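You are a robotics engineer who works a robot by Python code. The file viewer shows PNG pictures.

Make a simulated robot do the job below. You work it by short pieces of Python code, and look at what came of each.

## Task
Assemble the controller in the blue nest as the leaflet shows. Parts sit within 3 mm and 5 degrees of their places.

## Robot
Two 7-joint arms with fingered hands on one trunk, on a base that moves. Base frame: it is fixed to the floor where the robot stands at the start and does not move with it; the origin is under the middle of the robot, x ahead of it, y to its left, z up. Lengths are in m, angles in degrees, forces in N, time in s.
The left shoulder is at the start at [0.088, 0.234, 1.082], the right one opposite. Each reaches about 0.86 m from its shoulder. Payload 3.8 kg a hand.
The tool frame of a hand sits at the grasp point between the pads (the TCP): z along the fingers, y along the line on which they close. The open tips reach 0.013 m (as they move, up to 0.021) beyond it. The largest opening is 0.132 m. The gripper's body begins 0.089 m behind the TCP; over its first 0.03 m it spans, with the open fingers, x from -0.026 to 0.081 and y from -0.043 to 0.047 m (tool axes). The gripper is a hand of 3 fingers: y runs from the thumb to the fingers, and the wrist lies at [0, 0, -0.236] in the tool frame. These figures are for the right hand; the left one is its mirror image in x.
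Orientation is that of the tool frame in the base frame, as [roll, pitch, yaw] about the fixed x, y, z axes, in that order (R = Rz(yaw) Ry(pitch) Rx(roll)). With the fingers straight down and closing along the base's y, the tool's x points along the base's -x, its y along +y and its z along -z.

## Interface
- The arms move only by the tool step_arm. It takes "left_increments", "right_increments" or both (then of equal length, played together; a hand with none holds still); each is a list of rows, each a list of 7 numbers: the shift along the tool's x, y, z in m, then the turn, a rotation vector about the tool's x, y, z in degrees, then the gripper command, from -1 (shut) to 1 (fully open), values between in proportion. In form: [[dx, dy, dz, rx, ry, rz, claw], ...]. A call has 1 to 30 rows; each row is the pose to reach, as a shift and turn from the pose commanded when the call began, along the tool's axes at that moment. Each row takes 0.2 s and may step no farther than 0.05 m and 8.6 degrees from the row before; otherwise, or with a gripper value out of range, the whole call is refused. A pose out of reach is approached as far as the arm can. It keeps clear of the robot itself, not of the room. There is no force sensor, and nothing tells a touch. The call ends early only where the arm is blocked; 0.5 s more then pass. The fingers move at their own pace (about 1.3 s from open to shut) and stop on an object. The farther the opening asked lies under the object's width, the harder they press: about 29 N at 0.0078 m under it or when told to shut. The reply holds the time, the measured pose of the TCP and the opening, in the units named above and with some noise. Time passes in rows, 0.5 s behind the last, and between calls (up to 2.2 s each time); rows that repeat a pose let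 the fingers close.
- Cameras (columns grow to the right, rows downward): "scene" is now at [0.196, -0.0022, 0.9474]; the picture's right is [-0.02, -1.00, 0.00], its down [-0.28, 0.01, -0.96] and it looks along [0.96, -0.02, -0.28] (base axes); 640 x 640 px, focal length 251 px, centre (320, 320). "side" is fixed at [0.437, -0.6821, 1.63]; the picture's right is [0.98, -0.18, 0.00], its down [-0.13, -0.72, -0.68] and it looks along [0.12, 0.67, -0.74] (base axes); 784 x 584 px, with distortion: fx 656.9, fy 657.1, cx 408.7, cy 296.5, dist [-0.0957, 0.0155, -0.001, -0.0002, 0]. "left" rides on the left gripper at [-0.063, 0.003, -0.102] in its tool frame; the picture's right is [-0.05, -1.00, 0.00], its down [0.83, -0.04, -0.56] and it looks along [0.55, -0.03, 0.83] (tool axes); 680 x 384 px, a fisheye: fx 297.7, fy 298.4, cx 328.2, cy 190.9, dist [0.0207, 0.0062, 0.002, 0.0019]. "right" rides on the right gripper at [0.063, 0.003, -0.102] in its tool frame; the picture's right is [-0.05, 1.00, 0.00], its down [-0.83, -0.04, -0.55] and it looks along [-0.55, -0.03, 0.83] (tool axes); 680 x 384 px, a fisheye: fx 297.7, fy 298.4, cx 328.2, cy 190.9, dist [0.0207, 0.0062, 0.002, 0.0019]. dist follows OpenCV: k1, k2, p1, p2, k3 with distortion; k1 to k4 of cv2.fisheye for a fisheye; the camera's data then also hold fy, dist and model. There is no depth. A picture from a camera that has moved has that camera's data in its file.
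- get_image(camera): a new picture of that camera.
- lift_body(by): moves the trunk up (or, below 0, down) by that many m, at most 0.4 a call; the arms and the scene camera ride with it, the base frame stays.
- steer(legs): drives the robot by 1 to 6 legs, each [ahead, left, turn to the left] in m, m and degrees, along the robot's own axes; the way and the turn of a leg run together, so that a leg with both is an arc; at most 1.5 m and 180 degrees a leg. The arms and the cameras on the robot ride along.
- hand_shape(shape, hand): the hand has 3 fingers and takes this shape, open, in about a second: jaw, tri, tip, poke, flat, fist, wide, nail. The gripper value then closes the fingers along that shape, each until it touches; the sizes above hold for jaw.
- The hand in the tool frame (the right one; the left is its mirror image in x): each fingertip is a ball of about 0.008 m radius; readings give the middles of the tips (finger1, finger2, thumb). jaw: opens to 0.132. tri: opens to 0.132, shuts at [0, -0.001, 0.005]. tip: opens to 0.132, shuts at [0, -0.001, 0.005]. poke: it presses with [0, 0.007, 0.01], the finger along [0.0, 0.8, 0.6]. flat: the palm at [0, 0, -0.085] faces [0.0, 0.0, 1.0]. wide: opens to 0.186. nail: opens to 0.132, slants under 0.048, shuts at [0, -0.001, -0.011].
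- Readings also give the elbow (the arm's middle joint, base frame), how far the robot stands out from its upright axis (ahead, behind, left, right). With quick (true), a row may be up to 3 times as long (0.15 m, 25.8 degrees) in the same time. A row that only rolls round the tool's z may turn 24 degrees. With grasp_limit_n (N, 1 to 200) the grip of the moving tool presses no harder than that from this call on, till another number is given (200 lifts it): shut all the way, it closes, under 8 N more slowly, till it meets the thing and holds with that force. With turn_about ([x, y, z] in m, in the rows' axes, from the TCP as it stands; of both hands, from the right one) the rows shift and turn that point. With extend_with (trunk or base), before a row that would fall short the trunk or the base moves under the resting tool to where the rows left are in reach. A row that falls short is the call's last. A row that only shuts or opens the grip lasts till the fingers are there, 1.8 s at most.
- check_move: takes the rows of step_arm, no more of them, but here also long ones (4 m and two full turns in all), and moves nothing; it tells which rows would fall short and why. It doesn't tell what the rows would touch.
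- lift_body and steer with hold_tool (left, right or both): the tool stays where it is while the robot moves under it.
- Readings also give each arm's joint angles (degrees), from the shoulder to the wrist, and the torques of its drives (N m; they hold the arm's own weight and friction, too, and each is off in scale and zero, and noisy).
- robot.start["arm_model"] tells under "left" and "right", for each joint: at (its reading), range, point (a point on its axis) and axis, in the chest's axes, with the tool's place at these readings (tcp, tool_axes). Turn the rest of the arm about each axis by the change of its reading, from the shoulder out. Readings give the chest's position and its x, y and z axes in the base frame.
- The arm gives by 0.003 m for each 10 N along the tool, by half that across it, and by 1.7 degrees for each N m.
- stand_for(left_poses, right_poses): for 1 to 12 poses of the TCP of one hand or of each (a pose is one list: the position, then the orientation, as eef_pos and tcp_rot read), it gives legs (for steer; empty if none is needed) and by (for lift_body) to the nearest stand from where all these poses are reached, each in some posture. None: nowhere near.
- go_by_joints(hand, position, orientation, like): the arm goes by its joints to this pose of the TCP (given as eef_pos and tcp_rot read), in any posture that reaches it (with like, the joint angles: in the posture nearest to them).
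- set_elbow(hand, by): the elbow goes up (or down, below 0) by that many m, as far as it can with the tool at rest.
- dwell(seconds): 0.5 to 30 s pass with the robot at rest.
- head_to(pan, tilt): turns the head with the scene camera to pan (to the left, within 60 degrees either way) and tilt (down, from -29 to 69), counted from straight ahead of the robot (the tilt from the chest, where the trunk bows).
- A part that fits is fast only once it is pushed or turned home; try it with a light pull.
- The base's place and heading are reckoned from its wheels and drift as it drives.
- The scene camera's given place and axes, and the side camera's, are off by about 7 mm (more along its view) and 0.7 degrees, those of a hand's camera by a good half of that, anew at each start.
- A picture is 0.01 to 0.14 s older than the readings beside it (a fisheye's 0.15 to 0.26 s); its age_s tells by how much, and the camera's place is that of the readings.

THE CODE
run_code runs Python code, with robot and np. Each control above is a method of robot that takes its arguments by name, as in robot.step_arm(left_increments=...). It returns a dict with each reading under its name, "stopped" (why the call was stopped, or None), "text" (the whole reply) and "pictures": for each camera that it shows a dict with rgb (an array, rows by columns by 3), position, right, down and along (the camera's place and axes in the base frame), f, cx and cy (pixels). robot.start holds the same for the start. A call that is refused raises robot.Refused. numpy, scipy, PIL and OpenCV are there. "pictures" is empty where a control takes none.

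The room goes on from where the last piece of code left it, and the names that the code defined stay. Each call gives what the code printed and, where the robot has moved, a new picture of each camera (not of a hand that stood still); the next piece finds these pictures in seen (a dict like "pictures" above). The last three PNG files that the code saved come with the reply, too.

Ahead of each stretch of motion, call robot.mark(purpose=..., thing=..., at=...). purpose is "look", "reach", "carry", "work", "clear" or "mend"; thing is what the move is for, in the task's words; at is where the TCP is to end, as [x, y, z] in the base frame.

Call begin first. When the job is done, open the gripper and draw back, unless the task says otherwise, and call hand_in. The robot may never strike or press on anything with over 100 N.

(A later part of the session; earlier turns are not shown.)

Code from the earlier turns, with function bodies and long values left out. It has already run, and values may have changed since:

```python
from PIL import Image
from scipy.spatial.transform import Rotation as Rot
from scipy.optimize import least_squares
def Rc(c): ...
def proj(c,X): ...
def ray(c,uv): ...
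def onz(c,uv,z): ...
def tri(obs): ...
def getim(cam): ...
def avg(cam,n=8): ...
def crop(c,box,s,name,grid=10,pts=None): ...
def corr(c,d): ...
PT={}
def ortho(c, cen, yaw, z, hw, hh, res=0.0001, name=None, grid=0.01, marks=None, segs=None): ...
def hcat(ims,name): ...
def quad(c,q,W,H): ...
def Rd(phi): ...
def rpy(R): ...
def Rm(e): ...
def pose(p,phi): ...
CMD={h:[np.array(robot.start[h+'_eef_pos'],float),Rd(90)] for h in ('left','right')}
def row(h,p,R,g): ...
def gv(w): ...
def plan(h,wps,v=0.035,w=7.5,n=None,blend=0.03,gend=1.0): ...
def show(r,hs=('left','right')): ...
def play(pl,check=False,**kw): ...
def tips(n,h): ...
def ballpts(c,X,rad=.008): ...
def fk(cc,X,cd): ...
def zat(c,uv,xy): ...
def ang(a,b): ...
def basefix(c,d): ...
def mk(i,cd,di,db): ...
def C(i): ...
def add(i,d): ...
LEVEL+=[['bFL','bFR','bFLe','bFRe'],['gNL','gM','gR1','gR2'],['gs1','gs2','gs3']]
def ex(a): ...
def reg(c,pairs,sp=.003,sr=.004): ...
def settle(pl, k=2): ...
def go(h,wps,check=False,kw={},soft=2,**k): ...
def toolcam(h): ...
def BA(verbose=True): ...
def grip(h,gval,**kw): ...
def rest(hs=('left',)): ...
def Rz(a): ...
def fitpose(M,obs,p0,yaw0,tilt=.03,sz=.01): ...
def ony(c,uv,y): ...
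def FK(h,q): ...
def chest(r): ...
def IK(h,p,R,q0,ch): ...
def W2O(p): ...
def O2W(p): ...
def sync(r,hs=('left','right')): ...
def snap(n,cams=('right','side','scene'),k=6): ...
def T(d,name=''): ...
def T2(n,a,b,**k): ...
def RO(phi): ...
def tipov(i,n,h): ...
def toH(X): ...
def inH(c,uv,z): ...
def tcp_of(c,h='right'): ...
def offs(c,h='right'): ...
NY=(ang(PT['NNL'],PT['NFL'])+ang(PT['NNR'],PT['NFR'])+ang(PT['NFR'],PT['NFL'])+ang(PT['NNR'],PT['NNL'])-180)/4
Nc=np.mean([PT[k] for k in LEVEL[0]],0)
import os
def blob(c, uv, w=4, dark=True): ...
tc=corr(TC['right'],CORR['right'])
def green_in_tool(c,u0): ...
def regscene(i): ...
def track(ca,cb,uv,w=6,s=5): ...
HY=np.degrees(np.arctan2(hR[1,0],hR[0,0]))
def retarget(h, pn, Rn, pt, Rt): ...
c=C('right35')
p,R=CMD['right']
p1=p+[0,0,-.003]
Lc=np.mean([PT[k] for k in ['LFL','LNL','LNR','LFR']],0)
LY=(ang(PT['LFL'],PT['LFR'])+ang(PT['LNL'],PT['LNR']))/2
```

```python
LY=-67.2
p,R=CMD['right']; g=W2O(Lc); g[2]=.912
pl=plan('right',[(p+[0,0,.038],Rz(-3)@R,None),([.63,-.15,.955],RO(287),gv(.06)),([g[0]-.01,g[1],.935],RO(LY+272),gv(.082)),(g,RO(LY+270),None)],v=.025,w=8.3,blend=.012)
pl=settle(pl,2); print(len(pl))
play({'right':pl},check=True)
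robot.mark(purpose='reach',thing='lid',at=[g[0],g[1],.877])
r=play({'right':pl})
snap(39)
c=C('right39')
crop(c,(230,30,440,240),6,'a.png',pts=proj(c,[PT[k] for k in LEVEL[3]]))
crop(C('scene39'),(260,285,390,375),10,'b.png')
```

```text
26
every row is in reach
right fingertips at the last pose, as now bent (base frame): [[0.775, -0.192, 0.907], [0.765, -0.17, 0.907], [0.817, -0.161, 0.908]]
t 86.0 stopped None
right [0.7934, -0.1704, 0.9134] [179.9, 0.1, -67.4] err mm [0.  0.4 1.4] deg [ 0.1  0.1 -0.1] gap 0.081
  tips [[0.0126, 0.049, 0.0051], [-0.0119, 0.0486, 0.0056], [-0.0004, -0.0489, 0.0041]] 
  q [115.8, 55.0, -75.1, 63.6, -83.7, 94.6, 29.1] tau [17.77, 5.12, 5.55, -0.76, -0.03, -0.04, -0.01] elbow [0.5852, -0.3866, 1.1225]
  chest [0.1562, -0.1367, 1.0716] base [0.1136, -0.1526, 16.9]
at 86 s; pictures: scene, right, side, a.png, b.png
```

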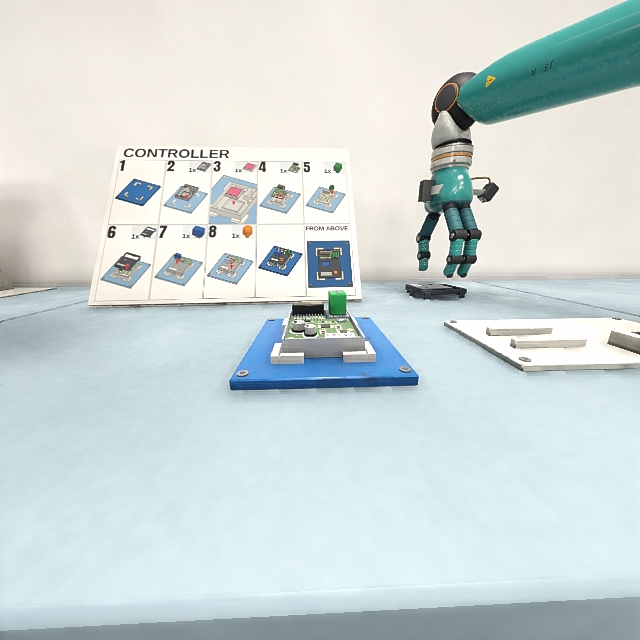

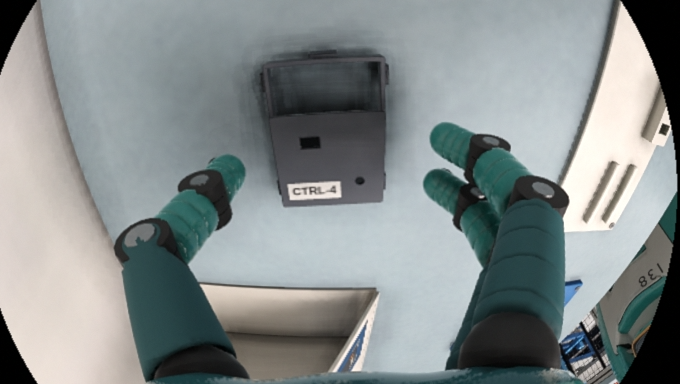

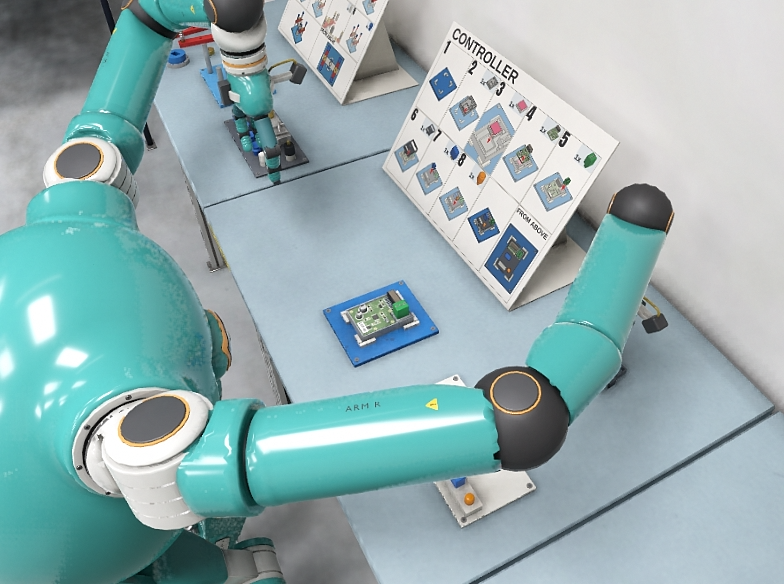

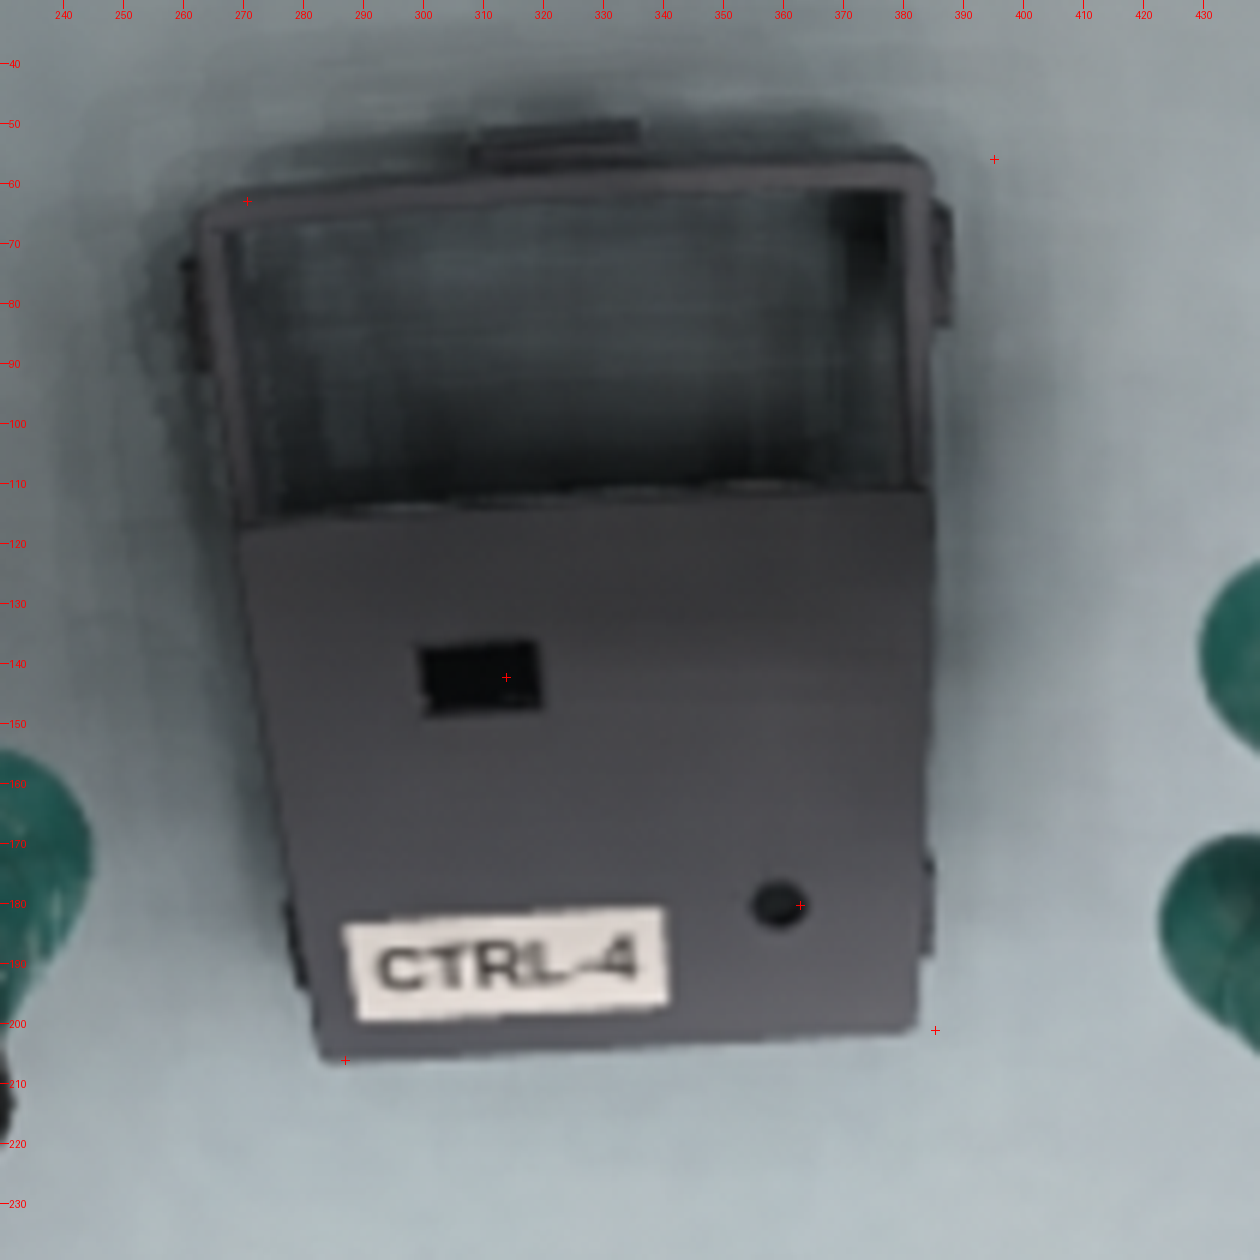

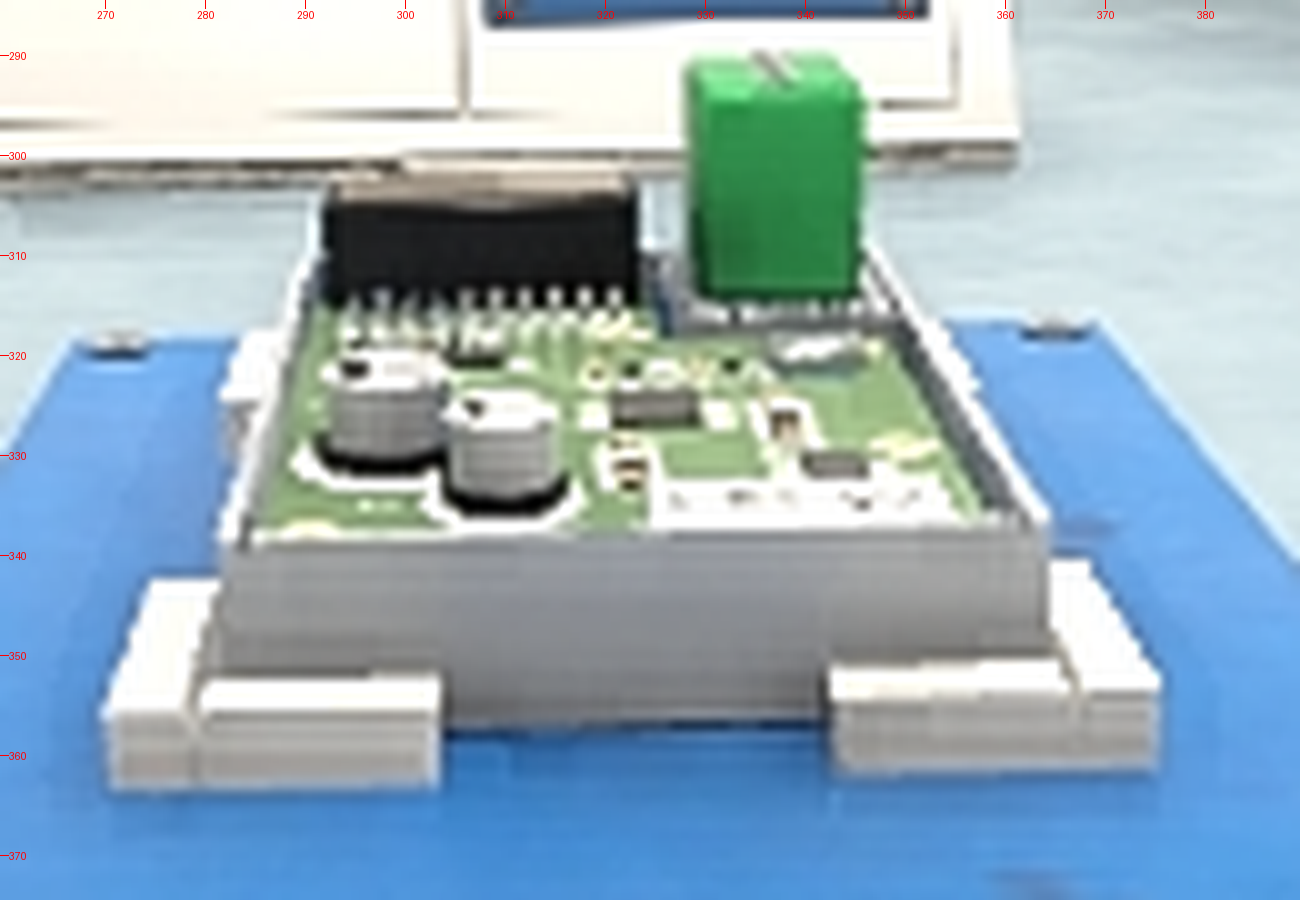

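```python
c=C('right39')
u39={'LFL':(282.7,206.7),'LNL':(382.3,201.5),'Lsq':(309.6,142.4),'Lrd':(359.4,180.3),'pl':(269.2,117.7),'pr':(385.3,111.2),'la':(286.5,183.7),'lb':(340,180.5),'lc':(341,197),'ld':(289,199.7)}
u21={'LFL':(664.8,148.3),'LNL':(617.2,154.6),'Lrd':(624,173.3),'la':(656,167.8),'lb':(633,172.6),'lc':(637.5,158.5),'ld':(660.3,155)}
u12={'LFL':(64.7,208),'LNL':(107,213.3),'Lsq':(63,174),'Lrd':(90.6,198.7),'la':(61,195),'lb':(82.3,197),'lc':(86.6,207.4),'ld':(65.3,205.5)}
zs=[tri([(c,u39[k]),(C('right12'),u12[k])]+([(C('right21'),u21[k])] if k in u21 else []))[0][2] for k in u12]; print(np.round(zs,4))
LZ=.8772
W={k:onz(c,[v],LZ)[0] for k,v in u39.items()}
LY=(ang(W['LFL'],W['pl'])+ang(W['LNL'],W['pr'])+ang(W['LNL'],W['LFL'])+ang(W['pr'],W['pl'])-180)/4
wd=np.linalg.norm(W['LFL']-W['LNL']); print(LY,wd,np.linalg.norm(W['pl']-W['pr']))
fw=onz(c,[(263,64),(385.3,56)],LZ-.002); ln=np.linalg.norm((fw.mean(0)-(W['LFL']+W['LNL'])/2)[:2]); print('length',ln)
Lc=(fw.mean(0)+(W['LFL']+W['LNL'])/2)/2; Lc[2]=LZ; print(Lc)
LM={k:Rz(LY).T@(v-Lc) for k,v in W.items()}; LM['wl'],LM['wr']=[Rz(LY).T@(v-Lc) for v in fw]
print({k:np.round(v*1000,1) for k,v in LM.items()})
print('sq hole',np.round((onz(c,[(299,137.2),(319,136),(320,147.6),(300.3,149)],LZ)-Lc)@Rz(LY)*1000,1),'round',np.round((onz(c,[(354.7,180.3),(364.2,180.3)],LZ)-Lc)@Rz(LY)*1000,1))
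o,rv=offs(c)
g=Lc-.004*ex(LY)+.0007*ex(LY+270)-o; g[2]=.8772
r=go('right',[([g[0],g[1],.897],RO(LY+270),None),(g,None,gv(.075))],v=.011,soft=1,blend=.005)
snap(40,('right','scene'),4)
crop(C('right40'),(190,40,490,280),4.5,'a.png')
crop(C('scene40'),(395,250,490,310),13,'b.png',pts=tipov('scene40',40,'right'))
```

```text
[0.8772 0.8767 0.8755 0.8773 0.8776 0.8773 0.8774 0.8779]
-66.86601612956584 0.05991756797961964 0.05894505941664892
length 0.08370628881514271
[ 0.7988 -0.1697  0.8772]
{'LFL': array([-42. ,  30.1,   0. ]), 'LNL': array([-41.7, -29.8,   0. ]), 'Lsq': array([-1.1, 10. ,  0. ]), 'Lrd': array([-26.1, -16. ,   0. ]), 'pl': array([14.2, 29.5,  0. ]), 'pr': array([ 14.3, -29.5,   0. ]), 'la': array([-25.9,  25.5,   0. ]), 'lb': array([-25.6,  -5. ,   0. ]), 'lc': array([-36.9,  -5.2,   0. ]), 'ld': array([-37.1,  25.6,   0. ]), 'wl': array([41.7, 29.3, -2. ]), 'wr': array([ 42. , -29.5,  -2. ])}
sq hole [[ 2.2 15.3  0. ]
 [ 2.2  4.8  0. ]
 [-4.5  4.8  0. ]
 [-4.6 15.3  0. ]] round [[-25.9 -13.3   0. ]
 [-26.2 -18.7   0. ]]
true tcp [ 0.7966 -0.171   0.9126] minus cmd mm [ 3.2 -0.2  0.6] deg [0.19 0.14 0.14]
t 87.6 stopped None
right [0.7939, -0.1666, 0.8758] [179.8, 0.1, -66.8] err mm [ 0.6 -0.5 -1.4] deg [0.  0.2 0.2] gap 0.0751
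  tips [[0.0124, 0.0448, 0.005], [-0.0121, 0.0446, 0.0059], [0.0, -0.0463, 0.0038]] 
  q [112.7, 54.1, -75.7, 64.5, -85.0, 91.1, 29.3] tau [17.96, 6.26, 5.65, -0.34, -0.01, 0.0, 0.01] elbow [0.5885, -0.3861, 1.1013]
  chest [0.1562, -0.1368, 1.0716] base [0.1136, -0.1526, 16.9]
at 88 s; pictures: scene, right, side, a.png, b.png
```

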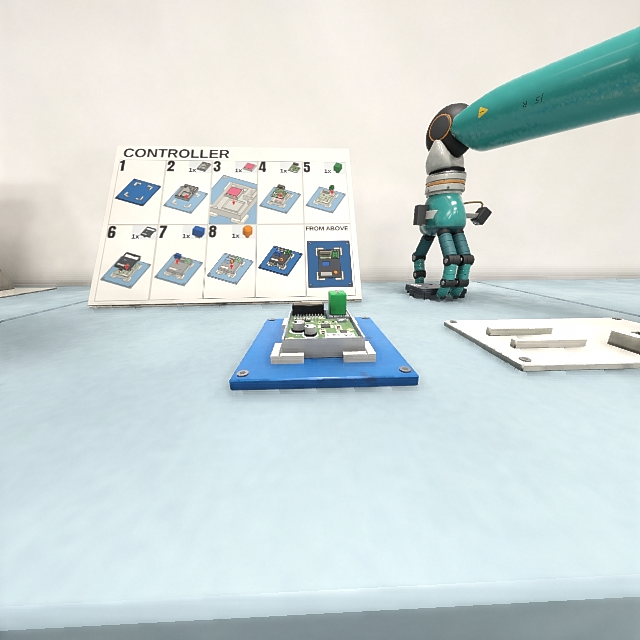

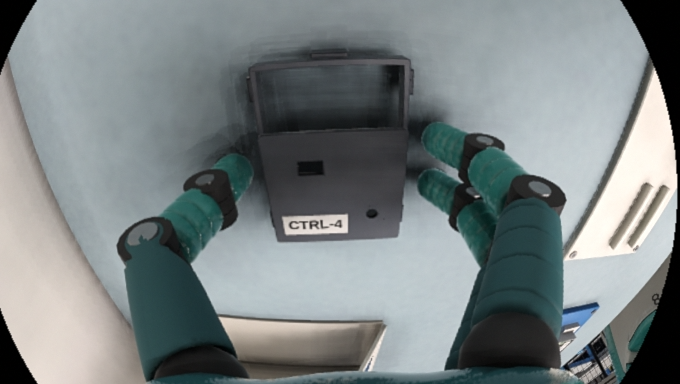

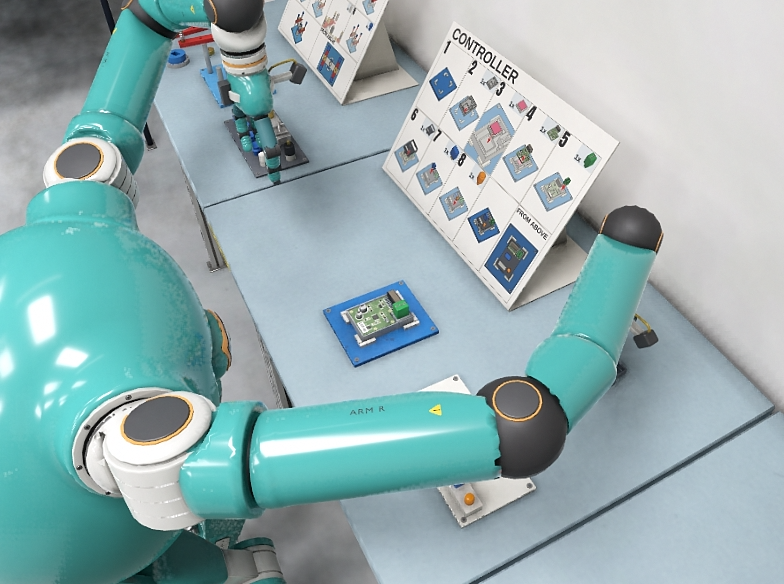

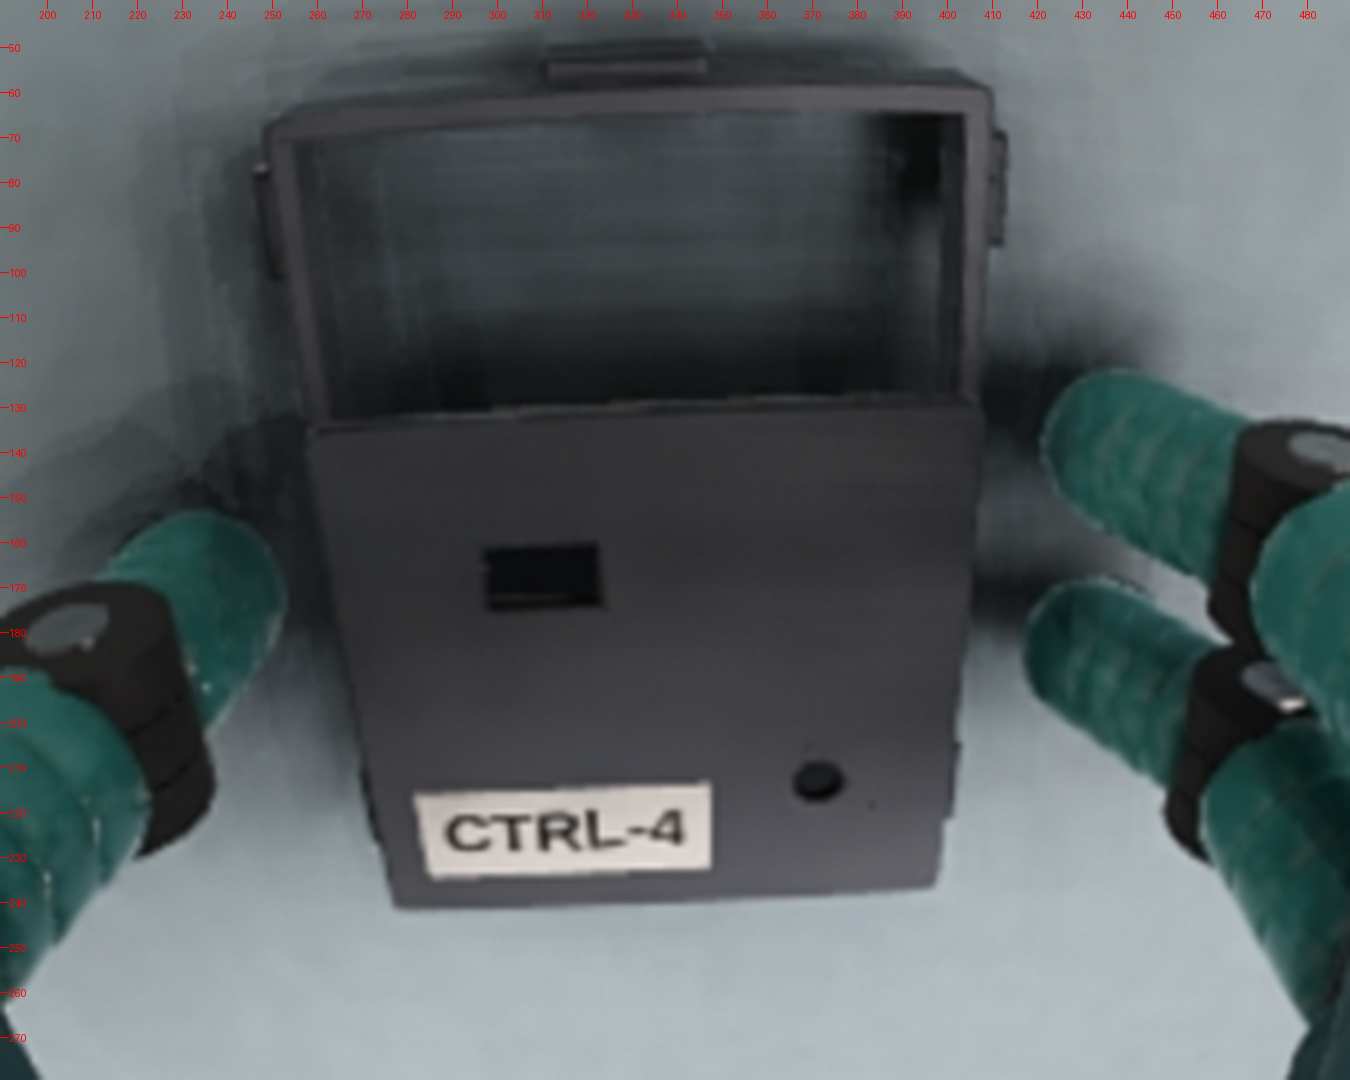

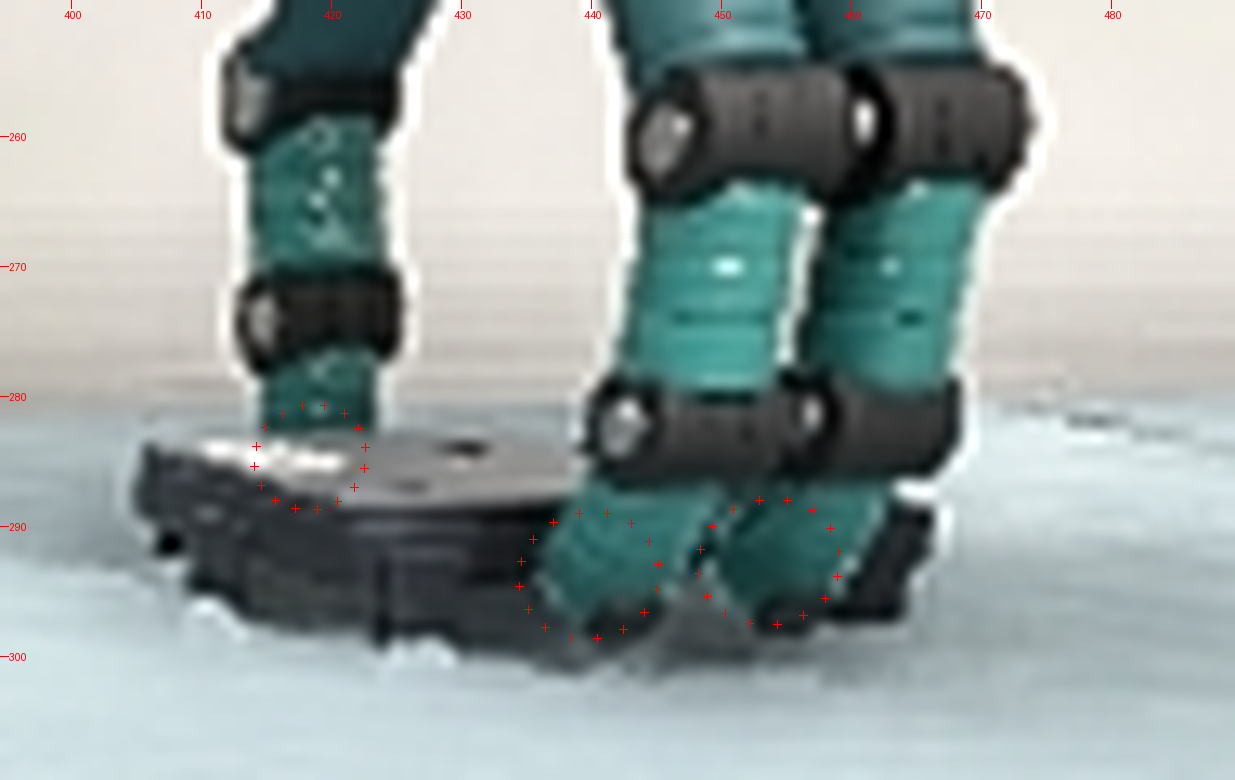

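```python
p,R=CMD['right']; p1=p+[0,0,-.001]
r=play({'right':[(p1,R,gv(.069)),(p1,R,-1.)]},grasp_limit_n=7)
snap(41,('right',),3)
robot.mark(purpose='carry',thing='lid',at=[.504,-.036,.893])
r=play({'right':[(p1+[0,0,z],R,-1.) for z in (.002,.007,.013,.018)]})
snap(42,('right',),3)
crop(C('right41'),(200,40,470,260),3,'t1.png'); crop(C('right42'),(200,40,470,260),3,'t2.png')
hcat([Image.open('t1.png'),Image.open('t2.png')],'a.png'); os.remove('t1.png'); os.remove('t2.png')
uu=[(281.7,215.8),(347.5,213),(371.3,213),(297,161.5),(247.6,69)]
print(track(C('right40'),C('right41'),uu,w=5,s=8)-uu,track(C('right40'),C('right42'),uu,w=5,s=8)-uu)
```

```text
t 89.3 stopped None
right [0.7938, -0.1662, 0.8754] [179.8, 0.1, -66.8] err mm [ 0.5 -0.1 -0.8] deg [0.  0.2 0.2] gap 0.0558
  tips [[0.0124, 0.0365, 0.0039], [-0.0117, 0.0367, 0.0056], [-0.0002, -0.0357, 0.0032]] 
  q [112.6, 54.1, -75.7, 64.5, -85.0, 91.0, 29.3] tau [17.93, 5.49, 5.64, -0.66, -0.01, -0.01, 0.03] elbow [0.5929, -0.383, 1.108]
  chest [0.1562, -0.1368, 1.0715] base [0.1136, -0.1526, 16.9]
t 90.4 stopped None
right [0.7941, -0.1669, 0.8938] [179.8, 0.1, -66.8] err mm [ 0.8 -0.8 -0.4] deg [0.  0.2 0.2] gap 0.0559
  tips [[0.0124, 0.0365, 0.0039], [-0.0117, 0.0367, 0.0056], [-0.0007, -0.037, 0.0037]] 
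  q [114.2, 54.3, -75.2, 64.0, -84.5, 92.9, 29.1] tau [17.84, 5.58, 5.63, -1.01, 0.03, 0.05, -0.01] elbow [0.5889, -0.3844, 1.1106]
  chest [0.1562, -0.1367, 1.0716] base [0.1136, -0.1526, 16.9]
[[1.05 2.95]
 [1.85 2.75]
 [1.95 2.75]
 [2.05 2.75]
 [0.85 1.55]] [[ 1.05  3.05]
 [ 2.05  3.05]
 [-2.85 -5.45]
 [ 2.55  2.55]
 [ 1.25  1.55]]
at 90 s; pictures: scene, right, side, a.png
```

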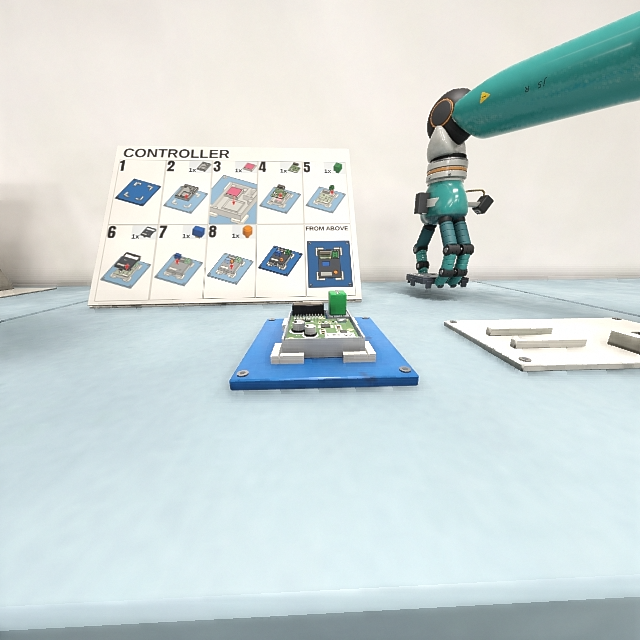

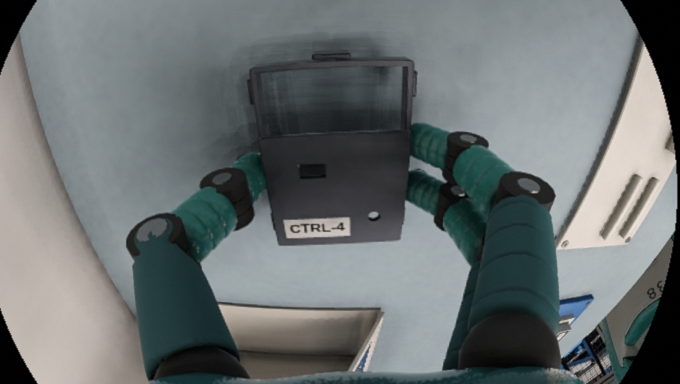

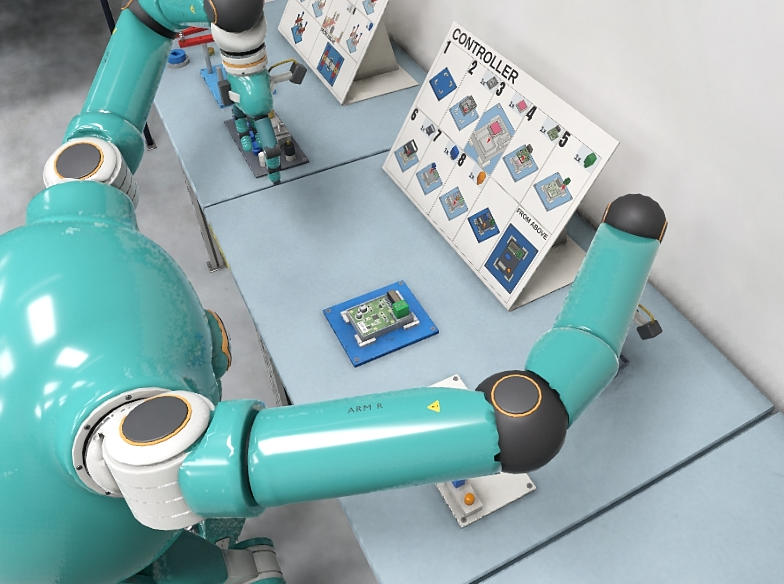

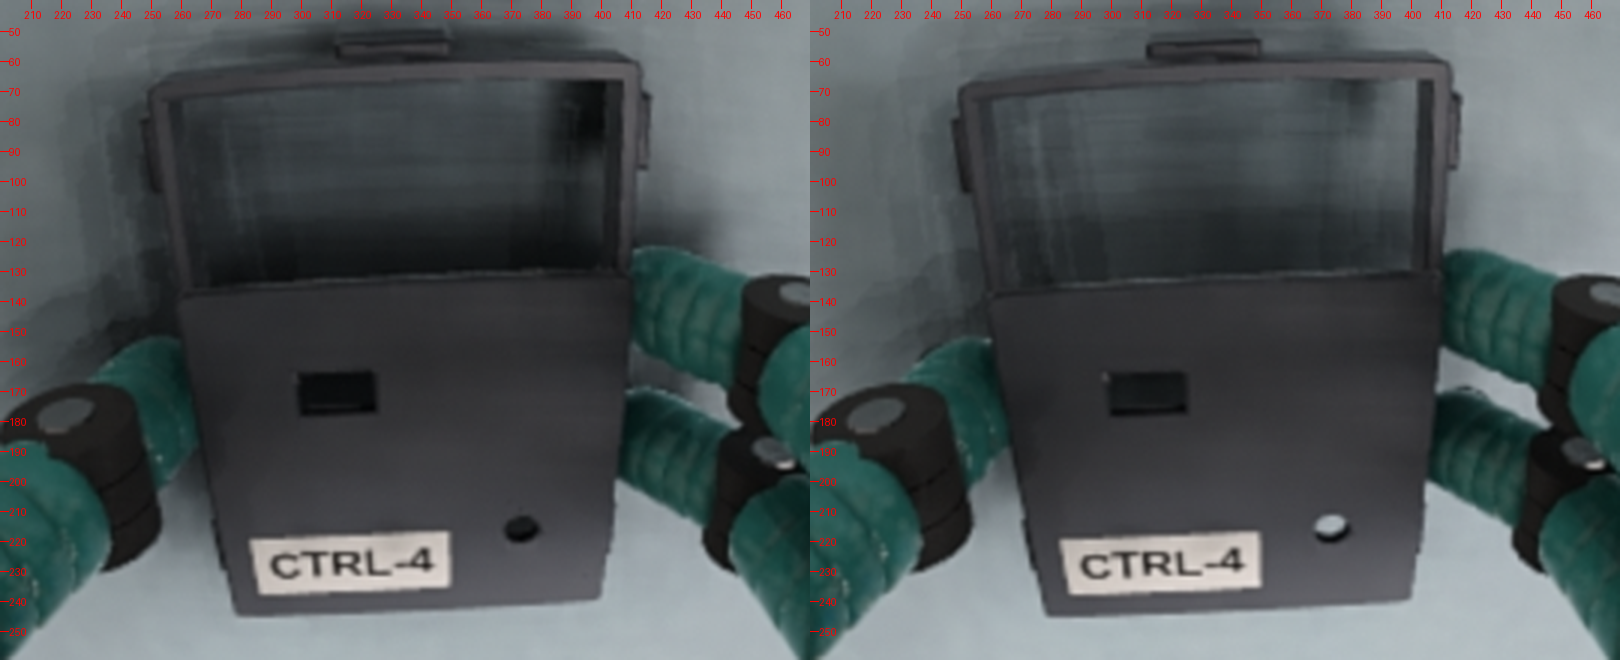

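```python
ul={'LFL':(277.8,245),'LNL':(399.8,239.7),'Lsq':(312,170.4),'Lrd':(373.4,215.8),'la':(282.6,219.3),'lb':(349.6,216.6),'lc':(349.8,235.4),'ld':(285.8,238),'wl':(248.8,69.5),'wr':(412.6,60.3),'pl':(259.3,139)}
def fit6(M,obs,p0,R0):
    def f(x):
        R=Rot.from_rotvec(x[3:]).as_matrix()@R0
        return np.concatenate([(proj(c,R@(M[n] if isinstance(n,str) else np.array(n))+x[:3])[0]-uv)/.5 for c,n,uv in obs])
    s=least_squares(f,np.r_[p0,0,0,0],x_scale=.001); print('pos',s.x[:3]*1000,'rot',np.degrees(s.x[3:]),'res',np.round(np.abs(s.fun).max()*.5,1))
    return s.x[:3],Rot.from_rotvec(s.x[3:]).as_matrix()@R0
lt,lRt=fit6(LM,[(tc,k,v) for k,v in ul.items()],[.004,0,0],np.diag([1,-1,-1.]))
o_nest=np.array([.0007,-.0018,-.0005])
hp_now=Nc+Rz(NY)@[.0002,.0002,.0148]
R=RO(NY+270); g=hp_now+[0,0,.021]-R@lt-o_nest; print(g)
p=CMD['right'][0]
pl=plan('right',[(p+[-.04,0,.012],RO(LY+278),None),([.62,-.125,.918],RO(262),None),([g[0]+.008,g[1]-.006,.929],R,None),(np.r_[g[:2],.926],None,None)],v=.024,w=6.5,blend=.012)
pl=pl+[(np.r_[g[:2],z],R,-1.) for z in (.921,.915,.909,g[2]+.002,g[2]+.0005,g[2])]; print(len(pl))
r=play({'right':pl})
rest(['right']); snap(43)
c=C('right43')
crop(c,(180,0,490,270),5,'a.png',pts=proj(c,[PT[k] for k in LEVEL[0]+LEVEL[6]]))
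crop(C('scene43'),(260,275,390,375),10,'b.png')
crop(C('side43'),(315,270,445,375),9,'c.png')
```

```text
pos [ 3.855   0.5291 -2.2506] rot [-0.2404  0.053  -0.1817] res 0.8
[ 0.5038 -0.0339  0.9027]
24
t 95.5 stopped None
right [0.5045, -0.0349, 0.9023] [-179.9, -0.1, 16.9] err mm [ 0.7 -1.  -0.4] deg [ 0.1 -0.1 -0.2] gap 0.0557
  tips [[0.0124, 0.0365, 0.0039], [-0.0117, 0.0367, 0.0056], [-0.0007, -0.037, 0.0037]] 
  q [118.2, 43.6, -71.2, 112.2, -81.6, 92.2, 5.2] tau [14.81, 3.74, 6.2, -0.9, -0.05, -0.02, 0.01] elbow [0.5922, -0.321, 1.1234]
  chest [0.1559, -0.1363, 1.075] base [0.1136, -0.1526, 16.9]
t 96.0 stopped None
right [0.5045, -0.0348, 0.9023] [-179.9, -0.1, 16.9] err mm [ 0.7 -0.9 -0.4] deg [ 0.1 -0.1 -0.2] gap 0.0557
  tips [[0.0124, 0.0365, 0.0039], [-0.0117, 0.0367, 0.0056], [-0.0007, -0.037, 0.0037]] 
  q [118.2, 43.6, -71.1, 112.2, -81.6, 92.2, 5.2] tau [15.22, 3.95, 6.32, -1.09, -0.02, -0.01, 0.03] elbow [0.5922, -0.321, 1.1234]
  chest [0.1559, -0.1363, 1.075] base [0.1136, -0.1526, 16.9]
at 96 s; pictures: scene, right, side, a.png, b.png, c.png
```

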